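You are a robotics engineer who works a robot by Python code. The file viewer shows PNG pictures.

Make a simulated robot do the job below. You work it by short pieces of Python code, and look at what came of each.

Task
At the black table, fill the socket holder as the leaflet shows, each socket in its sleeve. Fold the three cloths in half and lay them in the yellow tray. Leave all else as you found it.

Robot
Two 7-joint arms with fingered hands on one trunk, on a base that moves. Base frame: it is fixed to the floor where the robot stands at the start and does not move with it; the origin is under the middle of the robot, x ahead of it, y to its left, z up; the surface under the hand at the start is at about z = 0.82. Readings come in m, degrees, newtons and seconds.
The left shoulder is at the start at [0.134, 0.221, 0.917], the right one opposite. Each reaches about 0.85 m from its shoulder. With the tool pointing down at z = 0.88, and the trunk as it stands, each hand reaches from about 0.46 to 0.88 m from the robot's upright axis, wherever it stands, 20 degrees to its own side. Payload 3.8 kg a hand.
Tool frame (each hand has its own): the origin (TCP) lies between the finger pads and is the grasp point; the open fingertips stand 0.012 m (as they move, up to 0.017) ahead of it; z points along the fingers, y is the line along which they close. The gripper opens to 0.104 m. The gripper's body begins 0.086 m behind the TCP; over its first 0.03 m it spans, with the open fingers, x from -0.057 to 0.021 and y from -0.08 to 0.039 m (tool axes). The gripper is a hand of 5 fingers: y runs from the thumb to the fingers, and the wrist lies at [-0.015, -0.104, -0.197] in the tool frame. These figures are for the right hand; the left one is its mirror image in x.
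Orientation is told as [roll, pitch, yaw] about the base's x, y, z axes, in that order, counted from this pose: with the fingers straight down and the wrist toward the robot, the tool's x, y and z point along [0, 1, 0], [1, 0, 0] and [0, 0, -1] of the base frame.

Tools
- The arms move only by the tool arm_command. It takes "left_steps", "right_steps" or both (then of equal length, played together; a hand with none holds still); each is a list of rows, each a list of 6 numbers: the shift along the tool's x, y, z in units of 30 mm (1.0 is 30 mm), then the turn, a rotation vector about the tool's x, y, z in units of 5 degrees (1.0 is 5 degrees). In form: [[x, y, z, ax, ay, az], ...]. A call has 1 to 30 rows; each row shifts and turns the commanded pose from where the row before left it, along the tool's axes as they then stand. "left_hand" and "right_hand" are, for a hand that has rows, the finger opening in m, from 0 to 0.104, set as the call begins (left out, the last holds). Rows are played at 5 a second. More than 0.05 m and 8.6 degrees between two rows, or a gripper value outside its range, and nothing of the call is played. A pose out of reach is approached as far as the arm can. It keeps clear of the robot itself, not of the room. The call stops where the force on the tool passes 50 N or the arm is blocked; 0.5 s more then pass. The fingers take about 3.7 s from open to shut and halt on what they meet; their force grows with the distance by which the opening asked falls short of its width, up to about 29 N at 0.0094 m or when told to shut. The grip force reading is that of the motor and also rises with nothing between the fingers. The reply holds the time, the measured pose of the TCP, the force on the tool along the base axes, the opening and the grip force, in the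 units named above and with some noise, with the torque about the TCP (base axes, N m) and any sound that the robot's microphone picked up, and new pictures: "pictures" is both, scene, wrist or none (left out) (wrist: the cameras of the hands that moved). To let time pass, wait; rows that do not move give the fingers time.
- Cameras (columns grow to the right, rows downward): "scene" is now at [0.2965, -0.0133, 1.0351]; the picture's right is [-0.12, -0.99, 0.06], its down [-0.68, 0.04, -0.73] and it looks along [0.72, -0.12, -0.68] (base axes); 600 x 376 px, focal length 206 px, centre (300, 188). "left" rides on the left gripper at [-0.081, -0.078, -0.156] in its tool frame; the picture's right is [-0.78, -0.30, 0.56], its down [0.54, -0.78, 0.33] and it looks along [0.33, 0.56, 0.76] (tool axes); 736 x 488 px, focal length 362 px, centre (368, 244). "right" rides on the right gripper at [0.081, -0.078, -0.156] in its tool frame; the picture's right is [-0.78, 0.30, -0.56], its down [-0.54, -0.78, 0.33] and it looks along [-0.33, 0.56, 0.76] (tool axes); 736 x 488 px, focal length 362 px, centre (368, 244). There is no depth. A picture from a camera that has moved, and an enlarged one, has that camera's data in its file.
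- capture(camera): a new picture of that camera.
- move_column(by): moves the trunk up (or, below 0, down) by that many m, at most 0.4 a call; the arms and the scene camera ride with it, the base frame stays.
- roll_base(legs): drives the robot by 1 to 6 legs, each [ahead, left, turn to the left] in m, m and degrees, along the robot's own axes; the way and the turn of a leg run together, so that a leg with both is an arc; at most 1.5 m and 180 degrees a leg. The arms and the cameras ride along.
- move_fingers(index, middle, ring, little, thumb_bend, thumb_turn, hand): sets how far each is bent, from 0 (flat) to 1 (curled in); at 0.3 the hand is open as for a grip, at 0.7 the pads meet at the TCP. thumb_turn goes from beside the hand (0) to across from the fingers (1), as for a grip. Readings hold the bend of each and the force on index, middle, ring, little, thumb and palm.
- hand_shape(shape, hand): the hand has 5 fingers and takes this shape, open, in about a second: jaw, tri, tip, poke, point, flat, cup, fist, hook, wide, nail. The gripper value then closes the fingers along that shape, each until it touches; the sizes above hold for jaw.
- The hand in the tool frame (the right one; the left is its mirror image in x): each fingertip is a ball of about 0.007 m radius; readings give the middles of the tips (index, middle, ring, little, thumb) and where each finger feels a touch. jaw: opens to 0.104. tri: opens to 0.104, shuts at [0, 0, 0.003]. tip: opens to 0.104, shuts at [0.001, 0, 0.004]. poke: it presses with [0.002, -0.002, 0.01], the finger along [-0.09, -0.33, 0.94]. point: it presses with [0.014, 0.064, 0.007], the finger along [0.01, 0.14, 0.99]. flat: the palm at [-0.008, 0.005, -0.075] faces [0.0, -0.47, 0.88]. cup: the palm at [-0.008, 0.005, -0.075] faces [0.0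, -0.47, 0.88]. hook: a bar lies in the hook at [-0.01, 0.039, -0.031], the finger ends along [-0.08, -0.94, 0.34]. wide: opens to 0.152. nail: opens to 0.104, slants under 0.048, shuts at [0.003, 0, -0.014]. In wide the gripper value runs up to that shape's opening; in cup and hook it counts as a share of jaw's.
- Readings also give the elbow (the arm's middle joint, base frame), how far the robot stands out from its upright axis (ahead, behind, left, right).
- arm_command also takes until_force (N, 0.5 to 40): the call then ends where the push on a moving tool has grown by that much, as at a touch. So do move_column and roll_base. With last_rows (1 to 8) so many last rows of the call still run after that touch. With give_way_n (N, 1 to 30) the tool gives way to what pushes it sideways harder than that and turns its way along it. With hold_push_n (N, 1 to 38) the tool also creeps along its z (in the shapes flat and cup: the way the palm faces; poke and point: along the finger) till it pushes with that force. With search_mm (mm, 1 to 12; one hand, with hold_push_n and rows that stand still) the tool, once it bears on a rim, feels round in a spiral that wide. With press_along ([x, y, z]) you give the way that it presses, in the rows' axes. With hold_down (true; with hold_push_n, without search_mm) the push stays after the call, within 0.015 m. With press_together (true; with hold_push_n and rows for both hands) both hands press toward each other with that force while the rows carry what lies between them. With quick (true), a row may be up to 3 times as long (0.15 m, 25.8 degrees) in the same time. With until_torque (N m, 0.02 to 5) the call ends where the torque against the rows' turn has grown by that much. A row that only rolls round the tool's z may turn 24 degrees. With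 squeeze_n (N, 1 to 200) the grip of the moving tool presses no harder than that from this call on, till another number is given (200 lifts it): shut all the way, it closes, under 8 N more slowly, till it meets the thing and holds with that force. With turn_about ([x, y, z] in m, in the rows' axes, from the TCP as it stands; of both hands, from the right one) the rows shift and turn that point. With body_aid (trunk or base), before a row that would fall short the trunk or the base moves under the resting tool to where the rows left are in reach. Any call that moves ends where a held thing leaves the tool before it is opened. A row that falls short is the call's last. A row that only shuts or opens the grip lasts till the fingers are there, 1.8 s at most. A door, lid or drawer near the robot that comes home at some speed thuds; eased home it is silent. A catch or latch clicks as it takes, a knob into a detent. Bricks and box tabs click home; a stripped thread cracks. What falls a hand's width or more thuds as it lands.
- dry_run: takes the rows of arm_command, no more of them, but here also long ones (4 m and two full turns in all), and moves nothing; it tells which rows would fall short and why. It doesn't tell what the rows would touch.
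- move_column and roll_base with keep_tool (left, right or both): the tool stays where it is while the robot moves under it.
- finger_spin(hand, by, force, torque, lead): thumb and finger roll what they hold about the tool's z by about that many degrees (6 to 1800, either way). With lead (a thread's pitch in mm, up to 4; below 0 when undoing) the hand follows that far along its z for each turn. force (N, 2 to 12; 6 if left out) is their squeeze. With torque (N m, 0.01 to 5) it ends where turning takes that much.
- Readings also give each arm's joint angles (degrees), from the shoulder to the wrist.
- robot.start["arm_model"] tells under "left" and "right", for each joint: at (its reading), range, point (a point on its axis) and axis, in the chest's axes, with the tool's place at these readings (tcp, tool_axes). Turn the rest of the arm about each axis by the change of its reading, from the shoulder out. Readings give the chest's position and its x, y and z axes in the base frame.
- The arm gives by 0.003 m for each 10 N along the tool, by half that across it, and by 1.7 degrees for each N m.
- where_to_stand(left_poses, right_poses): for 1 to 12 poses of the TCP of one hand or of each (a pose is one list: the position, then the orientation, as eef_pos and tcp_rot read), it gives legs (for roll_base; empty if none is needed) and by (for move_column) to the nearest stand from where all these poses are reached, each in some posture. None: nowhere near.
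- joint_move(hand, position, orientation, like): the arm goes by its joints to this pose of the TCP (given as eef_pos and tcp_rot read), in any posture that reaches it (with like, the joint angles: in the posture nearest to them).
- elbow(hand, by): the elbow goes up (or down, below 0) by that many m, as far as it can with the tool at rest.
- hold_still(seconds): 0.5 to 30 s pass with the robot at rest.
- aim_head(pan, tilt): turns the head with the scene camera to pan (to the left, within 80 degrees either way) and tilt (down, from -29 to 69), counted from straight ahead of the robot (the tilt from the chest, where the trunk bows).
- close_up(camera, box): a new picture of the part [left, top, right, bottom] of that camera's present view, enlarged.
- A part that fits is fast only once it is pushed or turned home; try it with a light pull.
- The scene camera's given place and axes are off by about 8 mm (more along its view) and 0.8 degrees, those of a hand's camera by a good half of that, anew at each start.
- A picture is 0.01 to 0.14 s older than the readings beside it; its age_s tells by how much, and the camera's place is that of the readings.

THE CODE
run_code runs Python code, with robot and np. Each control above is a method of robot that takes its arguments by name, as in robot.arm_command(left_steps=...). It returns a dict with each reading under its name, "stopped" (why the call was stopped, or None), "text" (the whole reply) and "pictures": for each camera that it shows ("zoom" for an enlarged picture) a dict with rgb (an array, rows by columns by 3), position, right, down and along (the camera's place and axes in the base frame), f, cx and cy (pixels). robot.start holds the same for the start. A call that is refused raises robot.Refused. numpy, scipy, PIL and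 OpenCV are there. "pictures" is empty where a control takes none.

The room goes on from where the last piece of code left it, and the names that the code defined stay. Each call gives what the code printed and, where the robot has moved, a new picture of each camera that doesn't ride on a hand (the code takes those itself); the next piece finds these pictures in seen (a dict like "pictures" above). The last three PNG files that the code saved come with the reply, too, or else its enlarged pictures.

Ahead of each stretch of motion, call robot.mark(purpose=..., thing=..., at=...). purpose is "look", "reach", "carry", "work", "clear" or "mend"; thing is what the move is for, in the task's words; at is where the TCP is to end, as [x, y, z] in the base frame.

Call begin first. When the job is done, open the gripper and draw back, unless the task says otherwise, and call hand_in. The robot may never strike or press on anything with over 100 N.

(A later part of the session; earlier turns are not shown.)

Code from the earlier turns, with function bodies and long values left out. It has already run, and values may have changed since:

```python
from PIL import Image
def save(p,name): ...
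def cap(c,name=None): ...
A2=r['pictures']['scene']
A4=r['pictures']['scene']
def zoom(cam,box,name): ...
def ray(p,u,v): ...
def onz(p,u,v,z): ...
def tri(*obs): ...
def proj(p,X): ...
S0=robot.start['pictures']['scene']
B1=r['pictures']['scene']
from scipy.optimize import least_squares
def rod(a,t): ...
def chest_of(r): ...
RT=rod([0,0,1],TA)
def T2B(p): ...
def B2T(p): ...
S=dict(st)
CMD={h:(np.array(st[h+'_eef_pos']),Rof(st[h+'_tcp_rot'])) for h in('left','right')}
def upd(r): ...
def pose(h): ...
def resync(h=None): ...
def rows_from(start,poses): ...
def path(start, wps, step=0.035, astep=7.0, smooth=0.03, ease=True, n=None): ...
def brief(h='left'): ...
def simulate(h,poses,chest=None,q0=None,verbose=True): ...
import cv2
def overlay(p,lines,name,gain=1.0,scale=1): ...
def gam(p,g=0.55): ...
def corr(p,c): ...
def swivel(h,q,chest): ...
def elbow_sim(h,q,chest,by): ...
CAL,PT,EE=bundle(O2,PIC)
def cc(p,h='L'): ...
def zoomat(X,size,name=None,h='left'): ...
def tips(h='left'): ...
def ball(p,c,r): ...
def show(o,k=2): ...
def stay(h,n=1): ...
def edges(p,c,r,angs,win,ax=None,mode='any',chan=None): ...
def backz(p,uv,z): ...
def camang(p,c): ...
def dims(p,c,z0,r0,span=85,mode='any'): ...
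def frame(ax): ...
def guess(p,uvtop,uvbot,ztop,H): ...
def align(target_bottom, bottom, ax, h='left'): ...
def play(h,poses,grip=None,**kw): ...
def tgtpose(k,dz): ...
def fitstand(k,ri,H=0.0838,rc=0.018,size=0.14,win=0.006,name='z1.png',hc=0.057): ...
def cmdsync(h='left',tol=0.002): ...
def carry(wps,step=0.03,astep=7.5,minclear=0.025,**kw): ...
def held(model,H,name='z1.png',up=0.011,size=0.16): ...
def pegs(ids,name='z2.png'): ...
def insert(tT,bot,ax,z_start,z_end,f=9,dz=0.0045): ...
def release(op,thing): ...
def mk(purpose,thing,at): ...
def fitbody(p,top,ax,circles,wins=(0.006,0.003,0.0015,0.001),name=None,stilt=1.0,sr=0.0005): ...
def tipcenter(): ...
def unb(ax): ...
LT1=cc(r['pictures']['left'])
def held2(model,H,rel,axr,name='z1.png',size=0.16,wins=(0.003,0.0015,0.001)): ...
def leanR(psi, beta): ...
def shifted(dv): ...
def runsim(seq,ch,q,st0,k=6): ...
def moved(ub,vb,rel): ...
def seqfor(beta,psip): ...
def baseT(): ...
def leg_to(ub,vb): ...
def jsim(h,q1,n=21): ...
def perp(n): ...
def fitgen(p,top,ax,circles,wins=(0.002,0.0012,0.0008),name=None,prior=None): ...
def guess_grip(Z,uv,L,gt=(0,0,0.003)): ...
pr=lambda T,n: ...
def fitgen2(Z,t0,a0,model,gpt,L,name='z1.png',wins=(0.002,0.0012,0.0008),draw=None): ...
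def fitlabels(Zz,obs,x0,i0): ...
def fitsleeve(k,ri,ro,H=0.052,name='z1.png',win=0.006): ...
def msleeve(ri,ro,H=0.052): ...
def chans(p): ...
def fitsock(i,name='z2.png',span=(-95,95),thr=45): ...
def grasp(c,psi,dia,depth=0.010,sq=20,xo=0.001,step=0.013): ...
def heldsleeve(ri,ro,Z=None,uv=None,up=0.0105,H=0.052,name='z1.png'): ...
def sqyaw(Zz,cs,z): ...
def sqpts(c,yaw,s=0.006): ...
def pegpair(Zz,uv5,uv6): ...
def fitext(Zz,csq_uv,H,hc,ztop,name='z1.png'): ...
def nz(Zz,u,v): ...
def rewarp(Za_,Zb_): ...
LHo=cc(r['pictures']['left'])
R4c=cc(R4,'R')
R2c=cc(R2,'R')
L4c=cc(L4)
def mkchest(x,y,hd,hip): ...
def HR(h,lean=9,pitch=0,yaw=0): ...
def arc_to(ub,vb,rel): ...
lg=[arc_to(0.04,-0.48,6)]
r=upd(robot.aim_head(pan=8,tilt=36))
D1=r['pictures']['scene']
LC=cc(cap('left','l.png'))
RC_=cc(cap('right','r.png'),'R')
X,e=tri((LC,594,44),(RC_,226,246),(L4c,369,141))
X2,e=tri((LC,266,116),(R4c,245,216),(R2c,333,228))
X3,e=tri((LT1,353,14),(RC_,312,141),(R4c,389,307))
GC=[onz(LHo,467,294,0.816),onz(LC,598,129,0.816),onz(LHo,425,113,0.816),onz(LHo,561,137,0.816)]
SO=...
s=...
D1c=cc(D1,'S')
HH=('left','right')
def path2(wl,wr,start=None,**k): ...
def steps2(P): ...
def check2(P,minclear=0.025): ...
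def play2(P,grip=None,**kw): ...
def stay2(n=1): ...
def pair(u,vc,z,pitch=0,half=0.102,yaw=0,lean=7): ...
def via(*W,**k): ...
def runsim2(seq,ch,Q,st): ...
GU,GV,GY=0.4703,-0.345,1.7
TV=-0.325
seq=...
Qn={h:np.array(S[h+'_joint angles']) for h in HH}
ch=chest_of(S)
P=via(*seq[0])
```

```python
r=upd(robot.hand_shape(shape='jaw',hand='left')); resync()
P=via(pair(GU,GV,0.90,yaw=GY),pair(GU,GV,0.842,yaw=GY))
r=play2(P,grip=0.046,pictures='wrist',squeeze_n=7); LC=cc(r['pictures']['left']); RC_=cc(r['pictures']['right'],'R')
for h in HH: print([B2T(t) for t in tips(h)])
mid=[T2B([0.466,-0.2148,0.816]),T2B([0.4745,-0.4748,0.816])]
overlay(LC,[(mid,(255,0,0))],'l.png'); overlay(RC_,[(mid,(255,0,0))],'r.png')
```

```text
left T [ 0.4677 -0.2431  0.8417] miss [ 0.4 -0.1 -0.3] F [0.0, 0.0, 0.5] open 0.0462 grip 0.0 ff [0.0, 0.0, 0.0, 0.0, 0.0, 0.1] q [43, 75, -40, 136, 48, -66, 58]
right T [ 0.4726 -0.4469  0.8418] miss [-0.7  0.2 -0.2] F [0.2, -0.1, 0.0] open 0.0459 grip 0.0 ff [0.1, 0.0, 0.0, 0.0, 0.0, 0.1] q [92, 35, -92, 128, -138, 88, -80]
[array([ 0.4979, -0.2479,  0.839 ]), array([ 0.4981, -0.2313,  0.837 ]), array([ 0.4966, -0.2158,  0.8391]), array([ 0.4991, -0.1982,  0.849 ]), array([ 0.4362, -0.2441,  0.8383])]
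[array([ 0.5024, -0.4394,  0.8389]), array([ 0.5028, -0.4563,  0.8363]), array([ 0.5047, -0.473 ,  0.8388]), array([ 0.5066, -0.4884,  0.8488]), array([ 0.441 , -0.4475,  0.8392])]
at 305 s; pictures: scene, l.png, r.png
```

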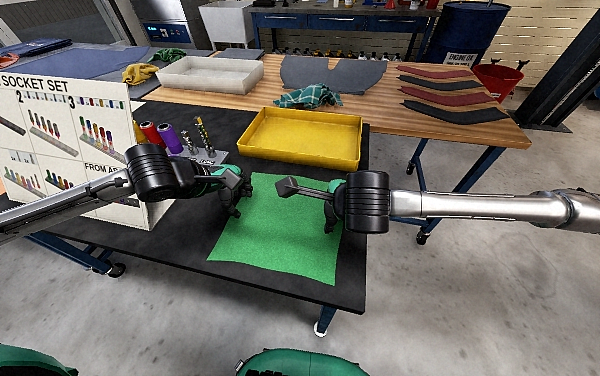

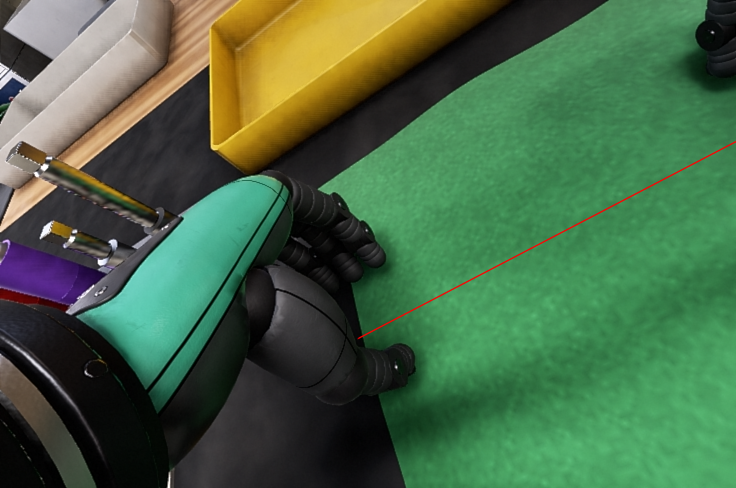

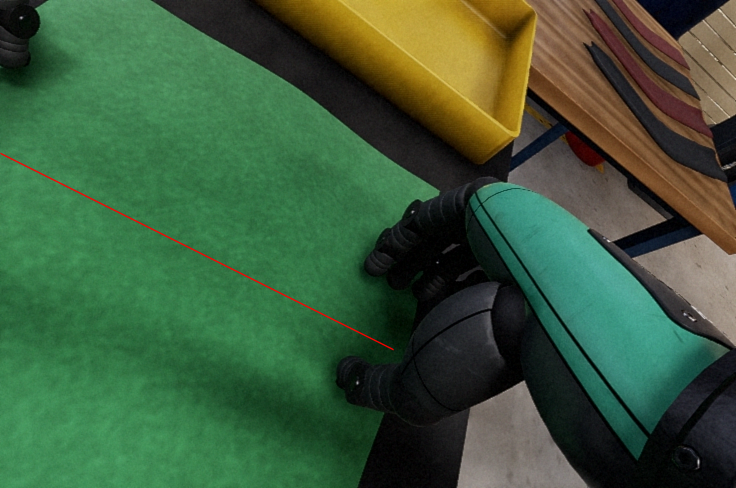

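```python
mk('work','green cloth',T2B([GU,GV+0.102,0.828]))
def down2(d,n): return {h:[(CMD[h][0]-[0,0,d*min(1,(k+1)/2)],CMD[h][1]) for k in range(n)] for h in HH}
r=play2(down2(0.010,6),hold_push_n=7)
r=play2(stay2(10),grip=0.0,hold_push_n=7,squeeze_n=7,pictures='wrist'); save(r['pictures']['left'],'l.png'); save(r['pictures']['right'],'r.png')
for h in HH: print(S[h+'_fingertips'])
```

```text
left T [ 0.4677 -0.2434  0.8316] miss [ 0.  -0.3 -0.1] F [0.1, 0.5, 8.3] open 0.0459 grip 0.1 ff [0.0, 0.7, 0.0, 0.1, 0.0, 0.0] q [42, 74, -41, 136, 46, -65, 58]
right T [ 0.4726 -0.4469  0.835 ] miss [0.  0.  3.2] F [1.3, 0.3, 10.0] open 0.0456 grip 0.1 ff [0.0, 0.1, 0.0, 0.0, 0.1, 0.1] q [91, 35, -93, 128, -140, 88, -79]
TEXT stopped in row 3 (right hand): the held thing left the tool; the commanded pose is now the measured one
left T [ 0.4697 -0.243   0.8309] miss [ 2.   0.1 -0.7] F [1.2, -0.6, 2.1] open 0.0084 grip 7.5 ff [0.0, 0.0, 0.1, 0.0, 0.1, 0.0] q [41, 74, -41, 136, 46, -64, 58]
right T [ 0.4737 -0.4473  0.8351] miss [ 1.  -0.6  0.1] F [0.4, -0.1, 1.6] open 0.0 grip 6.8 ff [0.0, 0.1, 0.0, 0.0, 0.0, 0.0] q [91, 35, -93, 128, -140, 88, -79]
[[-0.0059, 0.0021, 0.0048], [0.011, 0.0271, 0.004], [0.0267, 0.0077, 0.0014], [0.0419, 0.0101, -0.0122], [0.0013, -0.0068, 0.0017]]
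[[0.0065, 0.0019, 0.0044], [-0.0111, 0.0289, 0.0049], [-0.0282, 0.0043, 0.0017], [-0.0434, 0.0062, -0.0115], [-0.0016, -0.0062, 0.0039]]
at 311 s; pictures: scene, l.png, r.png
```

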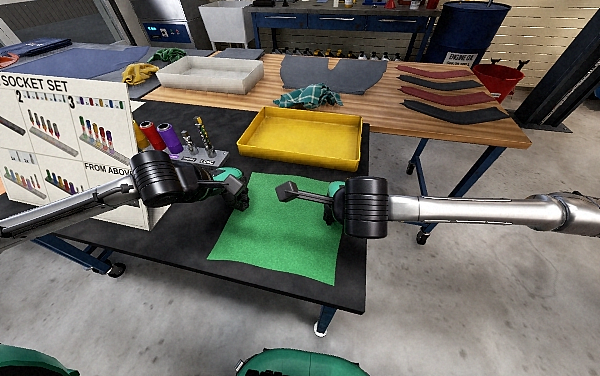

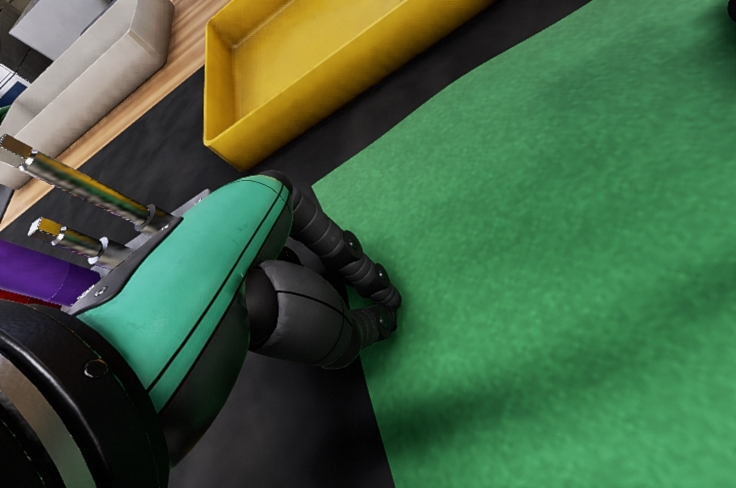

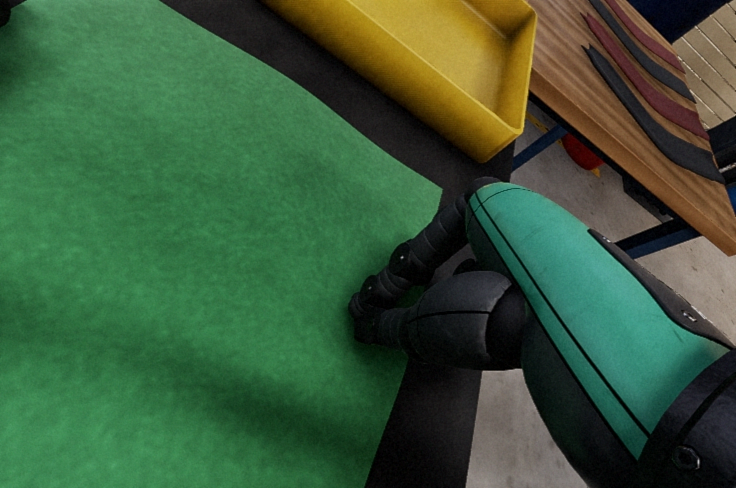

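```python
mk('mend','green cloth',T2B([GU,GV+0.1,0.828]))
for h in HH: print(cmdsync(h))
r=play2(via(pair(GU,GV-0.003,0.85,pitch=1.5,yaw=GY,half=0.101),step=0.012))
for h in HH: upd(robot.hand_shape(shape='tip',hand=h))
resync()
r=play2(stay2(1),grip=0.05); r=play2(stay2(1),grip=0.05) if S['left_opening']>0.056 else r
for h in HH: print(S[h+'_fingertips'],[B2T(t) for t in tips(h)][::4])
```

```text
[-0.0009  0.0002 -0.0005]
[-0.0004  0.0001 -0.0003]
TEXT stopped in row 3 (left hand): the held thing left the tool; the commanded pose is now the measured one
left T [ 0.4673 -0.2458  0.844 ] miss [ 0.2  1.2 -6. ] F [-0.1, -0.2, 0.2] open 0.0049 grip 0.0 ff [0.1, 0.0, 0.0, 0.0, 0.1, 0.1] q [43, 74, -40, 137, 48, -66, 58]
right T [ 0.4729 -0.4482  0.8446] miss [-0.3  0.8 -5.4] F [0.2, -0.1, -0.1] open 0.0008 grip 7.3 ff [0.1, 0.0, 0.0, 0.0, 0.0, 0.1] q [92, 35, -92, 129, -139, 89, -79]
left T [ 0.4677 -0.2458  0.8436] miss [ 0.   0.  -0.1] F [-0.4, -0.2, 0.1] open 0.0505 grip 0.1 ff [0.0, 0.0, 0.0, 0.1, 0.0, 0.0] q [43, 74, -40, 137, 48, -66, 58]
right T [ 0.4732 -0.4482  0.8442] miss [ 0.   0.  -0.1] F [0.2, -0.1, 0.0] open 0.051 grip 0.1 ff [0.1, 0.1, 0.0, 0.0, 0.0, 0.0] q [92, 35, -92, 129, -139, 88, -79]
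[[-0.0007, 0.0321, 0.0048], [0.0089, -0.0041, -0.0475], [0.0252, -0.007, -0.0547], [0.0362, -0.0076, -0.062], [0.0003, -0.0342, 0.0027]] [array([ 0.4999, -0.2461,  0.8394]), array([ 0.4336, -0.2468,  0.8403])]
[[-0.0008, 0.0326, 0.0046], [-0.0085, -0.0034, -0.0472], [-0.025, -0.007, -0.0547], [-0.036, -0.0072, -0.0621], [0.0004, -0.0344, 0.0025]] [array([ 0.5058, -0.4474,  0.84  ]), array([ 0.4388, -0.4486,  0.8413])]
at 315 s; pictures: scene
```

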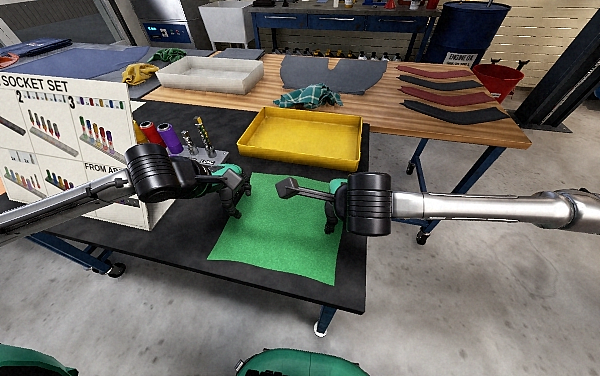

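```python
T0={h:(np.array(S[h+'_wrist_force']),np.array(S[h+'_wrist_torque'])) for h in HH}
P={h:[(CMD[h][0]-[0,0,d*min(1,(k+1)/2)],HR(h,7,2.0,GY)) for k in range(7)] for h,d in(('left',0.011),('right',0.008))}
mk('work','green cloth',T2B([GU,GV+0.1,0.83]))
r=play2(P,hold_push_n=7)
def balance():
    for h in HH:
        F=B2T(np.array(S[h+'_wrist_force'])-T0[h][0]); M=B2T(np.array(S[h+'_wrist_torque'])-T0[h][1]); print(h,'F',F,'M',M,'contact offset u %.1f v %.1f mm'%(-M[1]/F[2]*1000,M[0]/F[2]*1000),[round(t[2],4) for t in tips(h)][::4],S[h+'_tcp_rot'])
balance(); print([l for l in r['text'].split('\n') if 'touch' in l or 'mean' in l])
```

```text
left T [ 0.467  -0.2468  0.8315] miss [-0.8 -0.9 -1.1] F [0.3, 0.9, 6.7] open 0.0497 grip 0.0 ff [0.0, 0.0, 0.1, 0.0, 0.0, 0.0] q [41, 74, -41, 136, 44, -65, 59]
right T [ 0.4722 -0.4478  0.8342] miss [-0.9  0.5 -2. ] F [-0.4, -1.1, 5.7] open 0.0508 grip 0.0 ff [0.0, 0.0, 0.0, 0.1, 0.1, 0.0] q [91, 35, -93, 128, -142, 88, -78]
left F [0.5628 1.1761 6.6   ] M [ 0.016  0.284 -0.05 ] contact offset u -43.0 v 2.4 mm [np.float64(0.8278), np.float64(0.8283)] [-6.7, -1.7, -5.3]
right F [-0.4755 -1.0648  5.7   ] M [0.0133 0.2232 0.05  ] contact offset u -39.2 v 2.3 mm [np.float64(0.8304), np.float64(0.8303)] [7.2, -1.6, -5.0]
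['left_mean force: [0.02, 1.07, 9.18]', 'right_mean force: [-0.27, -1.39, 8.01]']
at 317 s; pictures: scene
```

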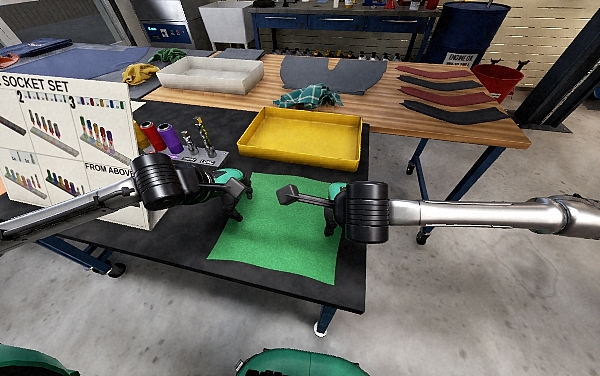

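```python
def tilt2(dp,n=4):
    return {h:[(CMD[h][0],RT@rod([0,1,0],np.radians(-dp[h]))@RT.T@CMD[h][1])]*n for h in HH}
r=play2(tilt2({'left':-1.3,'right':-1.3}),hold_push_n=9); balance()
```

```text
left T [ 0.4673 -0.2464  0.8307] miss [ 0.3  0.3 -0.8] F [0.8, 2.1, 9.9] open 0.0502 grip 0.1 ff [0.0, 0.0, 0.0, 0.0, 0.0, 0.0] q [41, 73, -41, 136, 46, -65, 58]
right T [ 0.4726 -0.4481  0.8337] miss [ 0.3 -0.3 -0.5] F [-0.6, -1.3, 9.7] open 0.051 grip 0.0 ff [0.1, 0.0, 0.1, 0.0, 0.1, 0.0] q [91, 35, -93, 128, -141, 87, -79]
left F [0.915  2.4275 9.8   ] M [ 0.0274  0.3559 -0.08  ] contact offset u -36.3 v 2.8 mm [np.float64(0.8264), np.float64(0.8268)] [-6.9, -0.6, -5.4]
right F [-0.65   -1.2874  9.7   ] M [-0.021   0.3399  0.06  ] contact offset u -35.0 v -2.2 mm [np.float64(0.8295), np.float64(0.8302)] [7.2, -0.8, -4.9]
at 318 s; pictures: scene
```

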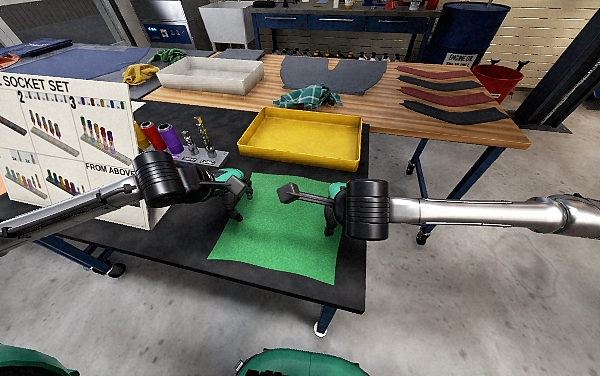

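```python
r=play2(tilt2({'left':-1.5,'right':-1.5}),hold_push_n=9); balance()
for h in HH: print(S[h+'_fingertips'][::4])
save(gam(zoomat(pose('left')[0],0.12),0.7),'z1.png')
```

```text
left T [ 0.4682 -0.2469  0.8303] miss [ 0.8 -0.6 -0.4] F [-1.1, -0.5, 8.2] open 0.0505 grip 0.0 ff [0.0, 0.1, 0.0, 0.0, 0.1, 0.0] q [42, 72, -41, 135, 46, -67, 58]
right T [ 0.4735 -0.4477  0.8334] miss [ 1.   0.3 -0.3] F [0.9, 0.4, 8.0] open 0.05 grip 0.1 ff [0.0, 0.1, 0.1, 0.1, 0.0, 0.1] q [91, 35, -93, 128, -140, 87, -79]
left F [-0.6589 -0.3819  8.1   ] M [ 0.0093 -0.16    0.01  ] contact offset u 19.8 v 1.1 mm [np.float64(0.8255), np.float64(0.8273)] [-6.9, 0.2, -5.1]
right F [0.6349 0.5805 8.    ] M [ 0.0066 -0.2208 -0.02  ] contact offset u 27.6 v 0.8 mm [np.float64(0.8293), np.float64(0.8302)] [7.1, -0.2, -5.1]
[[-0.0007, 0.0321, 0.0048], [-0.0009, -0.0346, 0.0033]]
[[-0.0003, 0.0325, 0.0042], [0.0002, -0.0322, 0.0031]]
at 319 s; pictures: scene, z1.png
```

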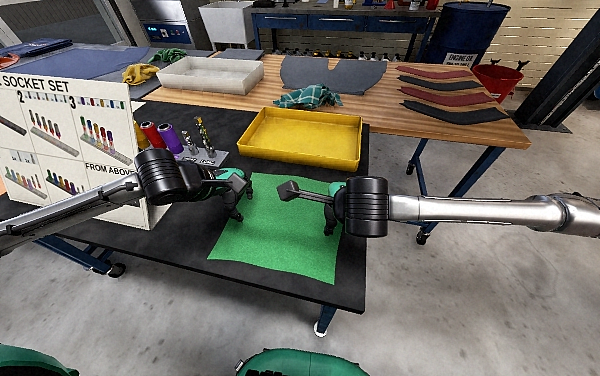

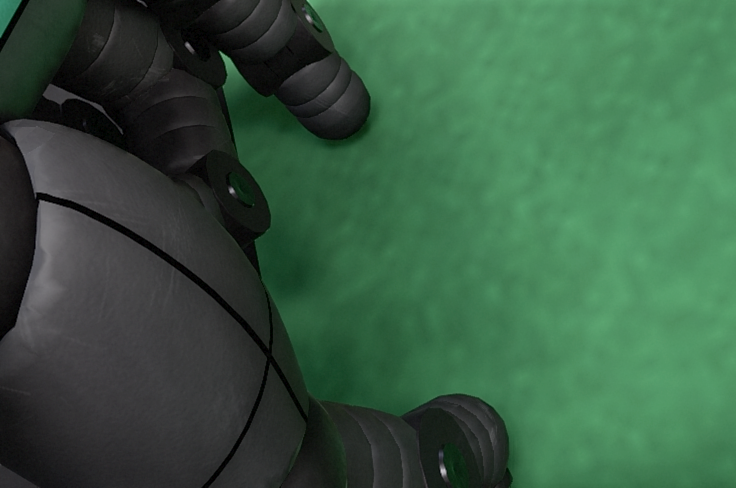

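```python
r=play2(tilt2({'left':0.45,'right':0.55},3),hold_push_n=9); balance()
r=play2(stay2(10),grip=0.0,hold_push_n=9,squeeze_n=7.5,pictures='wrist'); balance(); save(r['pictures']['left'],'l.png'); save(r['pictures']['right'],'r.png')
for h in HH: print(S[h+'_fingertips'][::4])
```

```text
left T [ 0.4669 -0.2475  0.8301] miss [-1.3 -0.4 -0.2] F [-1.2, -0.8, 10.4] open 0.051 grip 0.1 ff [0.1, 0.0, 0.1, 0.0, 0.0, 0.0] q [42, 73, -41, 135, 46, -66, 58]
right T [ 0.4735 -0.4475  0.8339] miss [0.  0.2 0.5] F [0.8, -0.4, 9.8] open 0.0481 grip 0.0 ff [0.0, 0.0, 0.0, 0.0, 0.0, 0.1] q [91, 35, -93, 128, -140, 87, -79]
left F [-0.7221 -0.6918 10.3   ] M [0.0286 0.0135 0.08  ] contact offset u -1.3 v 2.8 mm [np.float64(0.8261), np.float64(0.827)] [-7.0, 0.2, -5.0]
right F [ 0.6317 -0.2257  9.8   ] M [ 0.0307 -0.0869 -0.02  ] contact offset u 8.9 v 3.1 mm [np.float64(0.829), np.float64(0.8309)] [7.2, -0.4, -5.3]
TEXT stopped in row 6 (right hand): the held thing left the tool; the commanded pose is now the measured one
left T [ 0.4703 -0.2467  0.83  ] miss [ 3.5  0.4 -0.1] F [0.2, -0.4, 0.5] open 0.0213 grip 7.8 ff [0.0, 0.0, 0.1, 0.0, 0.1, 0.0] q [42, 73, -41, 135, 46, -66, 58]
right T [ 0.4765 -0.447   0.834 ] miss [3.  0.1 0.1] F [-0.5, -0.3, 3.9] open 0.0259 grip 0.0 ff [0.0, 0.0, 0.0, 0.1, 0.0, 0.0] q [91, 35, -93, 128, -141, 87, -79]
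left F [ 0.6197 -0.1265  0.4   ] M [-0.0024  0.0199  0.    ] contact offset u -49.6 v -6.0 mm [np.float64(0.8287), np.float64(0.8284)] [-7.1, -0.5, -5.0]
right F [-0.6709 -0.2826  3.9   ] M [0.019 0.093 0.03 ] contact offset u -23.8 v 4.9 mm [np.float64(0.8301), np.float64(0.831)] [7.2, -0.9, -5.4]
[[-0.0019, 0.0101, 0.0016], [-0.0013, -0.012, 0.0017]]
[[-0.0006, 0.0263, 0.0043], [-0.0002, -0.015, 0.0028]]
at 323 s; pictures: scene, l.png, r.png
```

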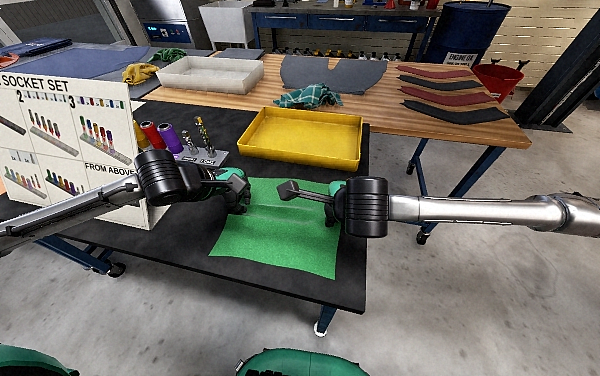

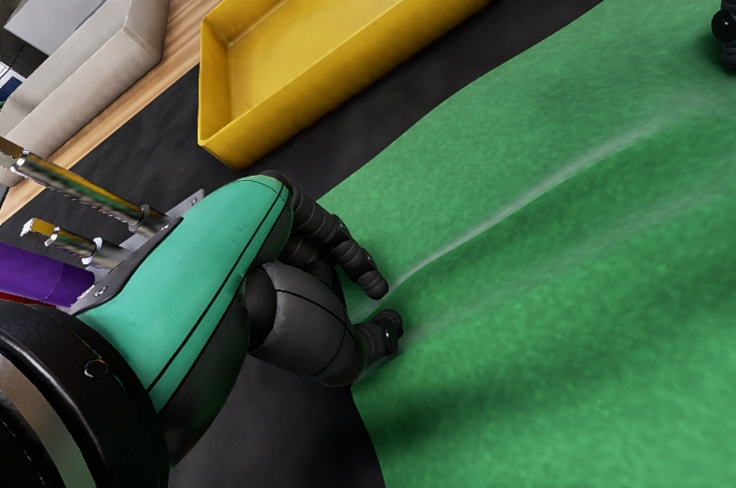

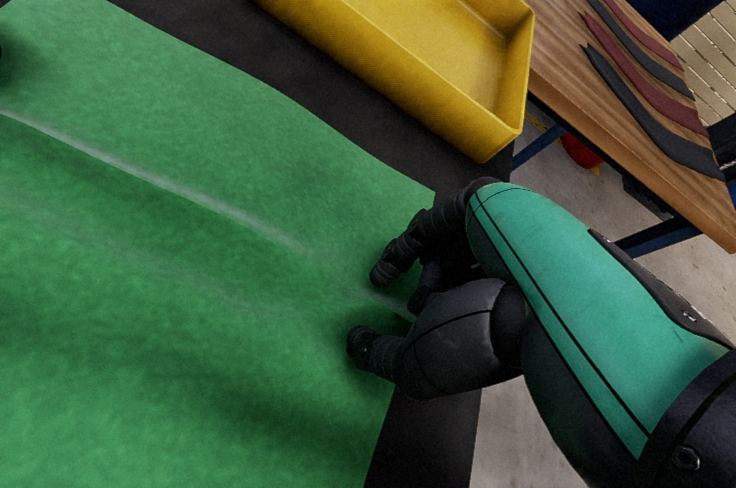

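```python
r=play('right',stay('right',3),hold_push_n=8); brief('right'); balance()
r=play('right',stay('right',6),grip=0.0,hold_push_n=8,squeeze_n=12); brief('right'); print(S['right_fingertips'][::4],S['right_finger forces'])
r=play('left',stay('left',3),grip=0.0,squeeze_n=12); brief('left'); print(S['left_fingertips'][::4],S['left_finger forces'])
def zoomtcp(h,name,size=0.14): 
    Z=zoomat(pose(h)[0],size,h=h); save(gam(Z,0.75),name); return Z
zoomtcp('left','z1.png'); zoomtcp('right','z2.png')
```

```text
t 325.8 right pos [0.4189, -0.5005, 0.8334] T [ 0.476  -0.4465  0.8334] rot [7.3, -0.8, -5.4] F [-1.8, -0.8, 6.8] open 0.0073 grip 7.3 q [90.9, 34.8, -92.9, 127.3, -141.0, 87.3, -78.9] elb [0.2899, -0.8589, 1.0421] stopped None
left F [ 0.6557 -0.4243  2.3   ] M [0.0361 0.0346 0.03  ] contact offset u -15.0 v 15.7 mm [np.float64(0.8297), np.float64(0.83)] [-7.0, -0.4, -5.0]
right F [-1.9014 -0.9352  6.8   ] M [-0.0195  0.0782  0.02  ] contact offset u -11.5 v -2.9 mm [np.float64(0.83), np.float64(0.8312)] [7.3, -0.8, -5.4]
t 327.2 right pos [0.4186, -0.5004, 0.8334] T [ 0.4757 -0.4465  0.8334] rot [7.3, -0.7, -5.3] F [-2.9, -1.2, 8.0] open 0.0065 grip 12.0 q [90.9, 34.8, -92.8, 127.3, -140.9, 87.3, -78.9] elb [0.291, -0.8581, 1.042] stopped None
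[[0.0012, 0.0062, 0.0037], [0.0003, -0.0075, 0.001]] [0.1, 0.0, 0.0, 0.0, 0.0, 0.0]
t 328.1 left pos [0.4371, -0.3017, 0.8309] T [ 0.4702 -0.247   0.8309] rot [-7.0, -0.4, -5.0] F [-0.1, -0.7, 2.3] open 0.0097 grip 12.1 q [41.7, 72.5, -41.0, 135.1, 45.8, -66.2, 58.1] elb [0.1289, 0.0018, 1.0109] stopped None
[[-0.0021, 0.0058, 0.0015], [-0.0012, -0.0083, 0.0011]] [0.0, 0.1, 0.1, 0.0, 0.1, 0.0]
at 328 s; pictures: scene, z1.png, z2.png
```

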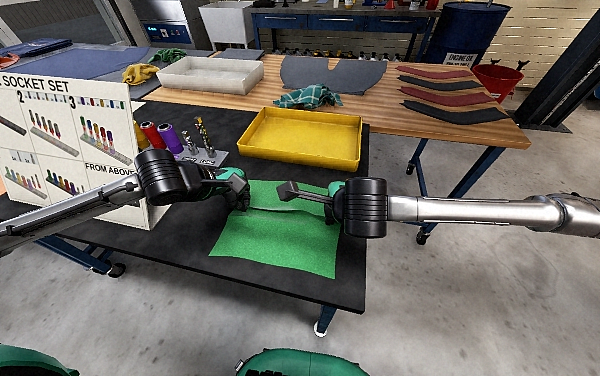

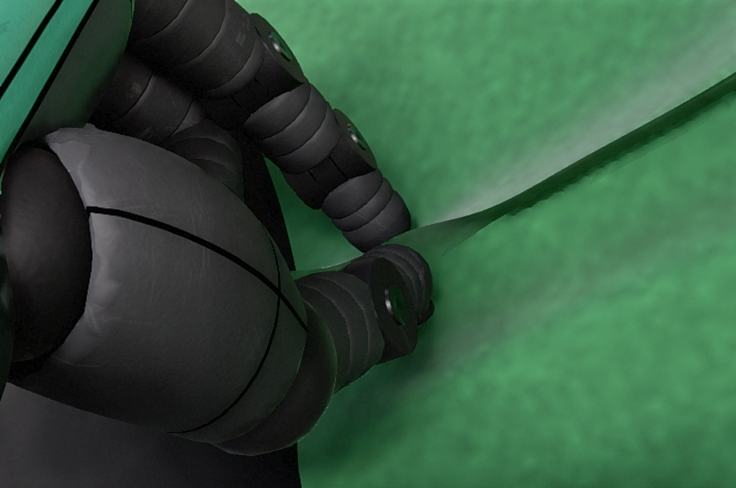

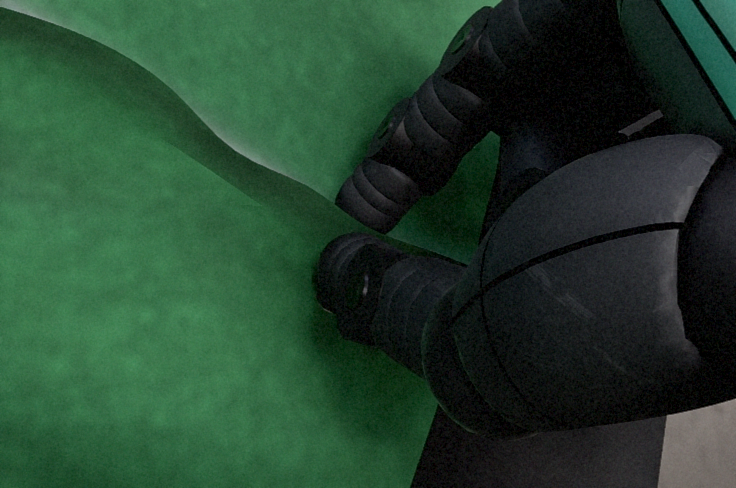

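```python
def scene(): return cc(cap('scene'),'S')
def zs(box,name='z1.png',g=0.8):
    z=cc(robot.close_up(camera='scene',box=box)['pictures']['zoom'],'S'); save(gam(z,g),name); return z
Dn=scene(); print([B2T(onz(Dn,u+.5,v+.5,0.816)) for u,v in[(249,179),(343,186),(335,279),(209,255)]])
for h in HH: print(cmdsync(h))
def shift2(d,dv=0,pitch=None):
    return {h:(CMD[h][0]+T2B(np.array(d)+[0,dv*(1 if h=='left' else -1),0]),CMD[h][1] if pitch is None else HR(h,7,pitch,GY)) for h in HH}
mk('work','green cloth',CMD['left'][0]+[0,0,0.17])
P=via(shift2([0,0,0.17],0.0,pitch=5),step=0.016); print(check2(P))
r=play2(P,pictures='wrist'); save(r['pictures']['left'],'l.png'); save(r['pictures']['right'],'r.png')
```

```text
[array([ 0.5692, -0.2123,  0.816 ]), array([ 0.5964, -0.4704,  0.816 ]), array([ 0.3529, -0.4766,  0.816 ]), array([ 0.3438, -0.2157,  0.816 ])]
[ 0.0007  0.0005 -0.001 ]
cmd offset [ 0.0014 -0.0005 -0.0036]
[ 0.0014 -0.0005 -0.0036]
sim n 12 maxerr 0.0mm 0.0deg min clear 108 at row 1 sphere 6 qend [ 63.  69. -29. 136.  67. -86.  54.]
sim n 12 maxerr 0.1mm 0.0deg min clear 303 at row 0 sphere 11 qend [ 106.   33.  -76.  128. -120.   99.  -85.]
['every row is in reach']
True
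left T [ 0.4711 -0.2457  1.0004] miss [ 1.1  1.2 -0.5] F [-0.4, -0.7, 0.0] open 0.0089 grip 12.2 ff [0.1, 0.0, 0.0, 0.1, 0.0, 0.0] q [62, 69, -28, 136, 67, -86, 54]
right T [ 0.4768 -0.4462  1.0001] miss [-0.3  0.7  0.3] F [0.1, -0.1, -0.1] open 0.0059 grip 12.4 ff [0.1, 0.1, 0.0, 0.0, 0.1, 0.0] q [106, 33, -76, 128, -120, 100, -85]
at 331 s; pictures: scene, l.png, r.png
```

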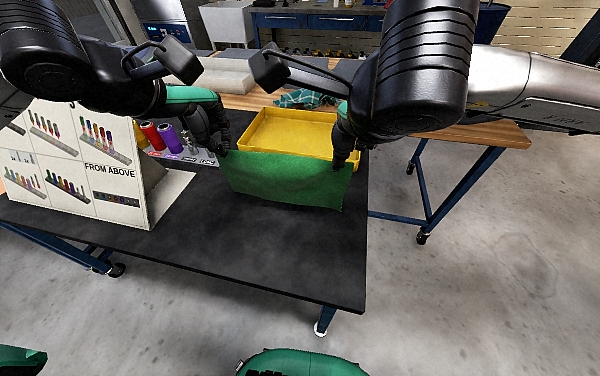

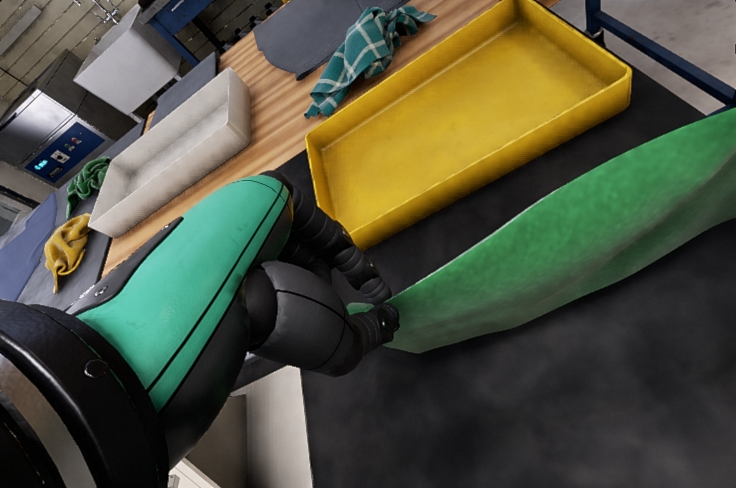

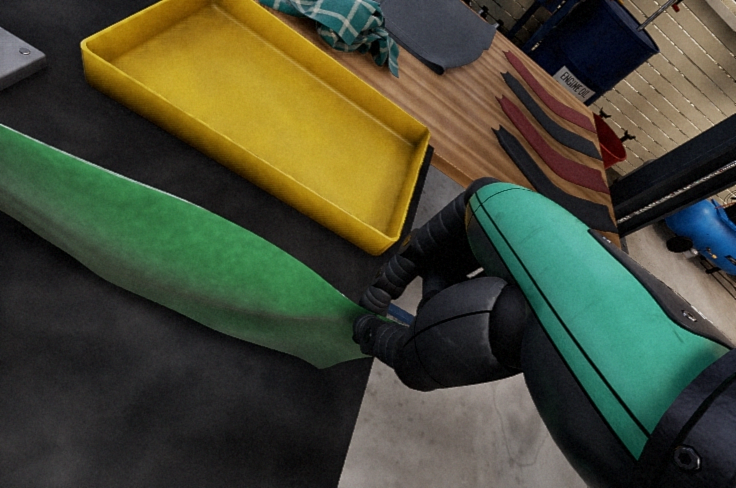

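```python
Zc1=zs([200,125,375,235],'z1.png')
Zc2=cc(zoom('left',[300,220,560,400],'z2.png')); save(gam(Zc2,0.7),'z2.png')
Zc3=cc(zoom('right',[190,220,450,400],'z3.png'),'R'); save(gam(Zc3,0.6),'z3.png')
```

```text
at 333 s; pictures: z1.png, z2.png, z3.png
```

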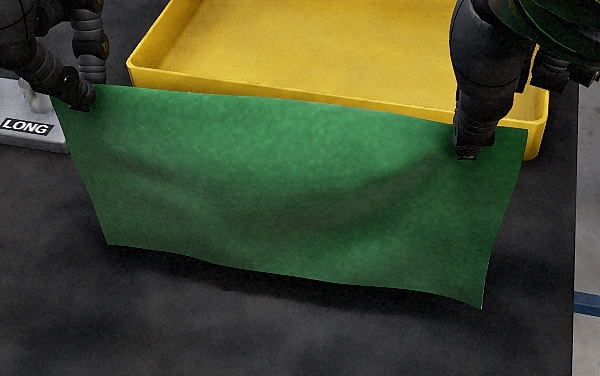

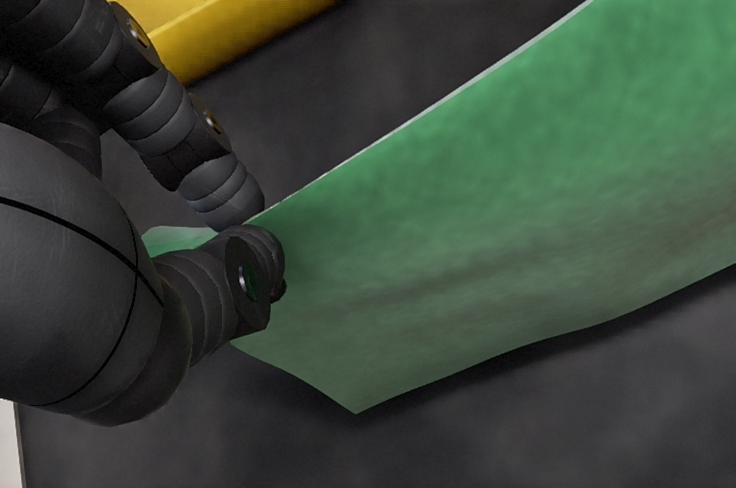

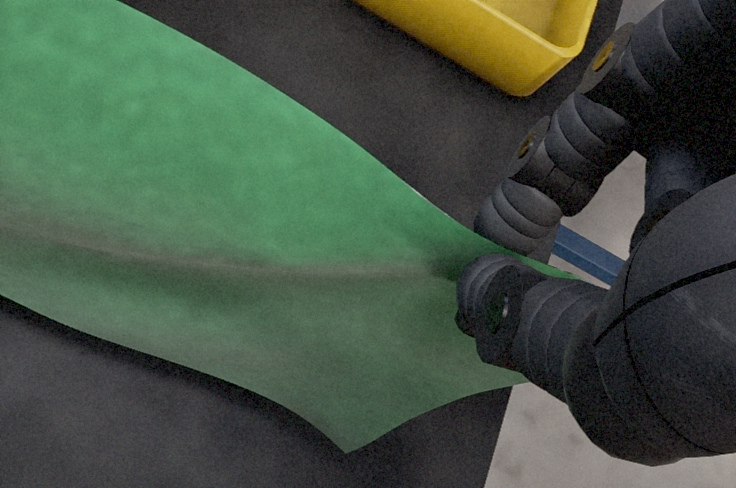

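```python
for a,b in(((Zc1,107,244),(Zc2,357,413)),((Zc1,482,309),(Zc3,346,453))): X,e=tri(a,b); print(B2T(X),e)
def onu(p,u,v,U): o,d=ray(p,u,v); o,d=B2T(o),B2T(d); return o+d*(U-o[0])/d[0]
print(onu(Zc1,528,129,0.477),onu(Zc1,95,85,0.471),onu(Zc1,300,100,0.474)); print([B2T(t) for t in tips('left')][::4],[B2T(t) for t in tips('right')][::4])
```

```text
[ 0.4759 -0.2136  0.8535] [0.0012, 0.0012]
[ 0.4769 -0.4708  0.8528] [0.0012, 0.0012]
[ 0.477  -0.4727  1.0022] [ 0.471  -0.2506  0.9987] [ 0.474  -0.3617  1.0042]
[array([ 0.4771, -0.2478,  0.9997]), array([ 0.463 , -0.2473,  0.9988])] [array([ 0.483 , -0.4441,  0.9975]), array([ 0.4694, -0.4459,  0.9985])]
at 333 s; pictures: none, as the robot has not moved
```

```python
TV=-0.33; HF=0.1005
mk('carry','green cloth',T2B([0.72,TV+HF,0.84]))
P=via(pair(0.58,TV,1.035,15,HF),pair(0.83,TV,1.025,33,HF),pair(0.858,TV,0.985,35,HF),step=0.028); ok=check2(P)
if ok: r=play2(P,pictures='wrist'); save(r['pictures']['left'],'l.png'); save(r['pictures']['right'],'r.png'); zs([225,70,385,180])
```

```text
sim n 17 maxerr 0.0mm 0.0deg min clear 60 at row 12 sphere 19 qend [ 82.  22. -45.  52.  40. -33.  17.]
sim n 17 maxerr 0.0mm 0.0deg min clear 287 at row 7 sphere 11 qend [ 100.   10.  -88.   53. -157.   45. -103.]
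['every row is in reach']
left T [ 0.8583 -0.2305  0.9847] miss [ 0.2 -1.  -0.3] F [-0.1, -0.3, 0.3] open 0.0089 grip 12.0 ff [0.0, 0.0, 0.0, 0.0, 0.0, 0.1] q [82, 22, -45, 53, 40, -33, 17]
right T [ 0.8588 -0.4289  0.9858] miss [0.9 1.5 0.8] F [-0.1, -0.5, -0.2] open 0.0059 grip 11.7 ff [0.1, 0.0, 0.0, 0.1, 0.0, 0.0] q [102, 10, -92, 53, -154, 44, -100]
at 338 s; pictures: scene, l.png, r.png, z1.png
```

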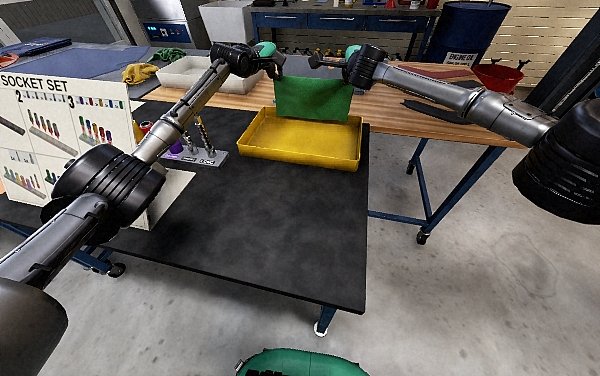

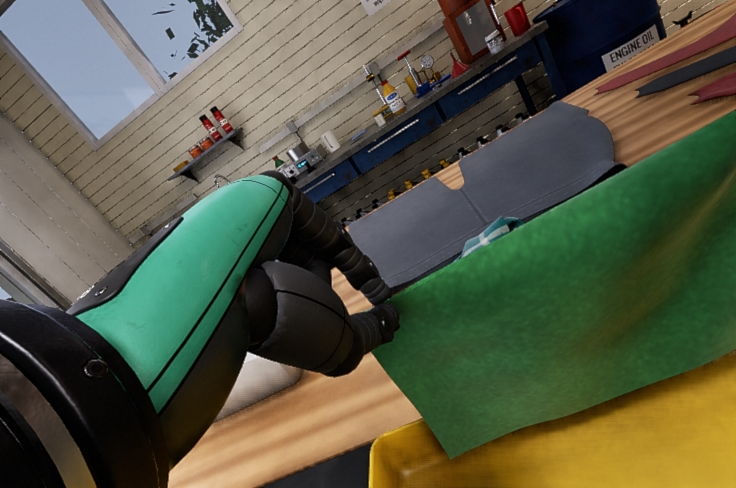

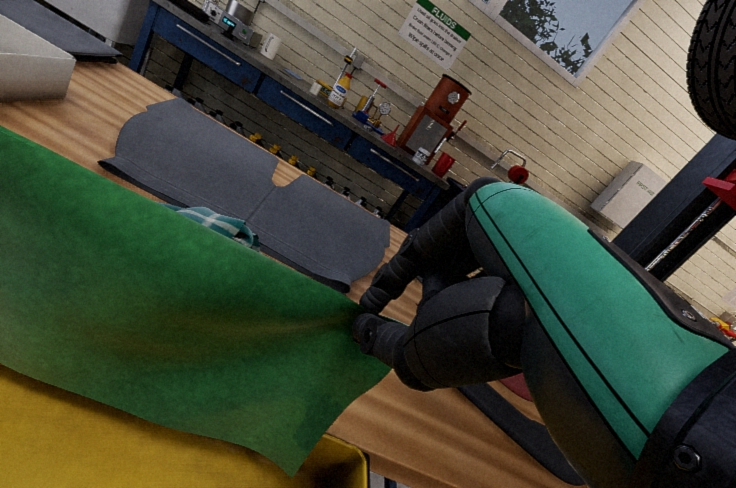

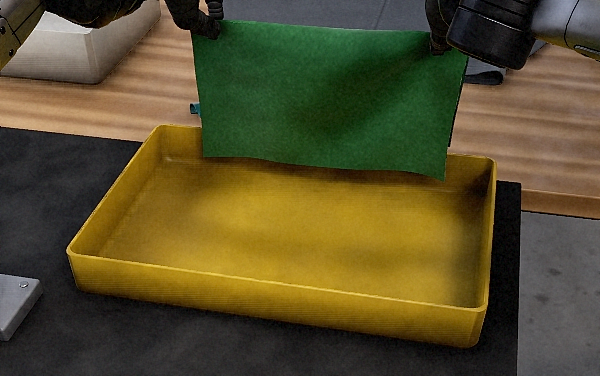

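```python
Zc1=zs([225,70,385,180]); Rr=cc(r['pictures']['right'],'R'); Lr=cc(r['pictures']['left'])
for a,b in(((Zc1,203,157),(Lr,451,459)),((Zc1,444,181),(Rr,293,476))): X,e=tri(a,b); print(B2T(X),e)
print([onu(Zc1,451,148,U) for U in(0.86,0.88,0.90)])
P=via(pair(0.842,TV,0.962,32,HF),pair(0.722,TV,0.842,8,HF),step=0.014,smooth=0.01); ok=check2(P)
if ok: r=play2(P,pictures='wrist'); save(r['pictures']['left'],'l.png'); save(r['pictures']['right'],'r.png'); zs([225,80,385,190])
```

```text
[ 0.8689 -0.201   0.8433] [0.0003, 0.0003]
[ 0.8684 -0.4556  0.8442] [0.0008, 0.0008]
[array([ 0.86  , -0.4563,  0.8836]), array([ 0.88  , -0.4565,  0.8731]), array([ 0.9   , -0.4568,  0.8626])]
sim n 16 maxerr 0.0mm 0.0deg min clear 45 at row 15 sphere 19 qend [ 67.  35. -47.  78.  45. -59.  27.]
sim n 16 maxerr 0.1mm 0.0deg min clear 305 at row 15 sphere 11 qend [  95.   20.  -93.   77. -137.   61. -102.]
['every row is in reach']
left T [ 0.7217 -0.23    0.8426] miss [-0.4 -0.4  0.6] F [-0.1, -0.7, 0.2] open 0.0076 grip 12.4 ff [0.0, 0.0, 0.0, 0.0, 0.0, 0.1] q [67, 36, -47, 79, 45, -59, 27]
right T [ 0.7217 -0.4308  0.8419] miss [-0.4 -0.3 -0.1] F [0.3, -0.2, 0.1] open 0.0059 grip 12.4 ff [0.0, 0.0, 0.0, 0.0, 0.1, 0.0] q [96, 20, -93, 77, -136, 61, -102]
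at 342 s; pictures: scene, l.png, r.png, z1.png
```

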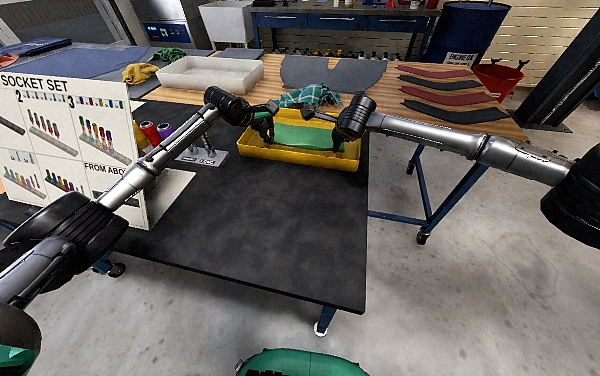

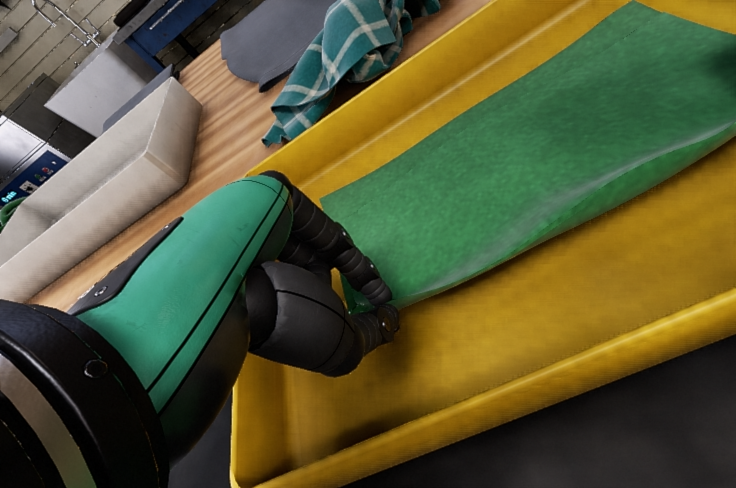

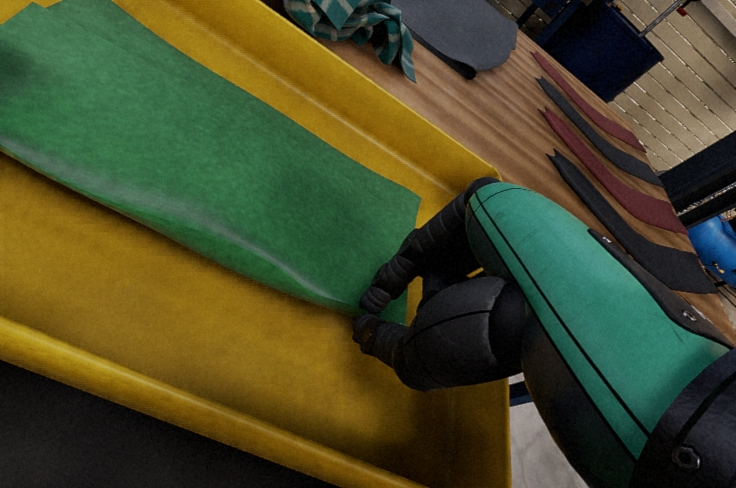

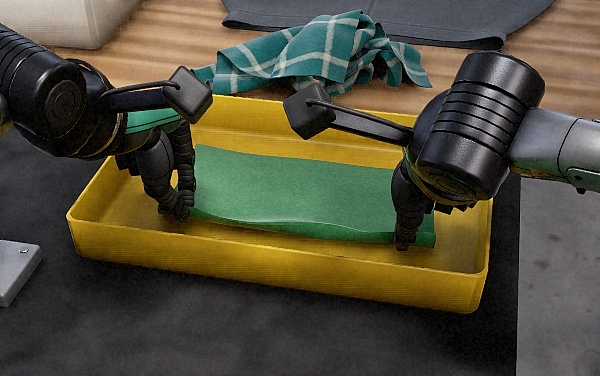

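```python
def enh(Zz,name):
    im=np.asarray(Zz['rgb']); lab_=cv2.cvtColor(im,cv2.COLOR_RGB2LAB); lab_[...,0]=cv2.createCLAHE(4.0,(4,4)).apply(cv2.GaussianBlur(lab_[...,0],(0,0),1.0)); Image.fromarray(cv2.cvtColor(lab_,cv2.COLOR_LAB2RGB)).save(name)
Ze1=cc(zoom('right',[0,0,240,160],'z1.png'),'R'); enh(Ze1,'z1.png')
Ze2=cc(zoom('left',[496,0,736,160],'z2.png')); enh(Ze2,'z2.png')
Ze3=cc(zoom('right',[250,130,490,350],'z3.png'),'R'); enh(Ze3,'z3.png')
```

```text
at 342 s; pictures: z1.png, z2.png, z3.png
```

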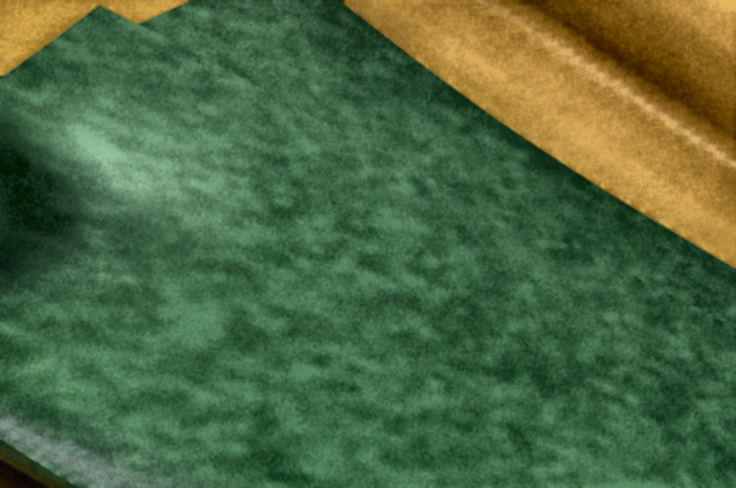

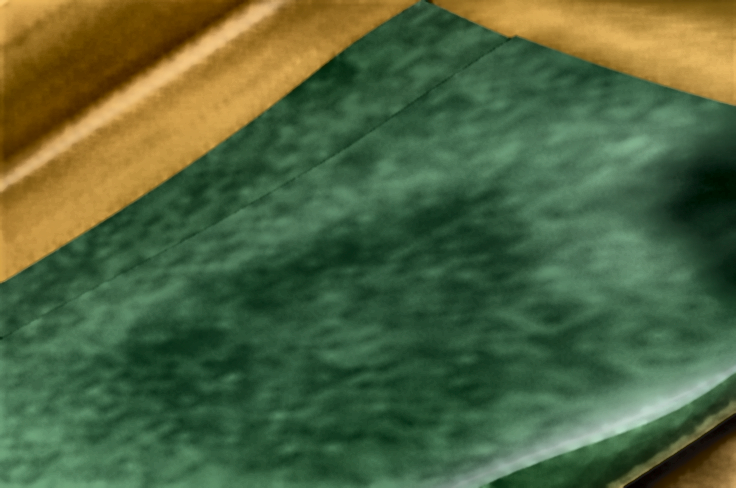

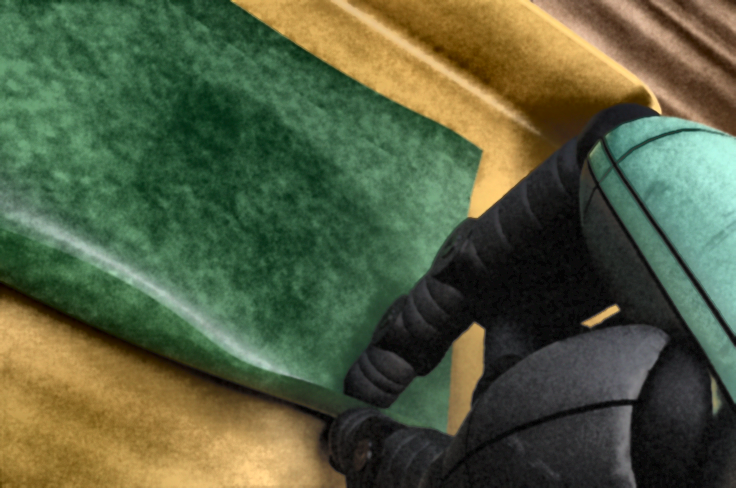

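```python
print(B2T(onz(Ze2,514,37,0.822)), B2T(onz(Ze2,425,1,0.820)))
print(B2T(onz(Ze1,101,6,0.822)))
import inspect
```

```text
[ 0.8227 -0.4535  0.822 ] [ 0.8513 -0.4562  0.82  ]
[ 0.8167 -0.1933  0.822 ]
at 342 s; pictures: none, as the robot has not moved
```

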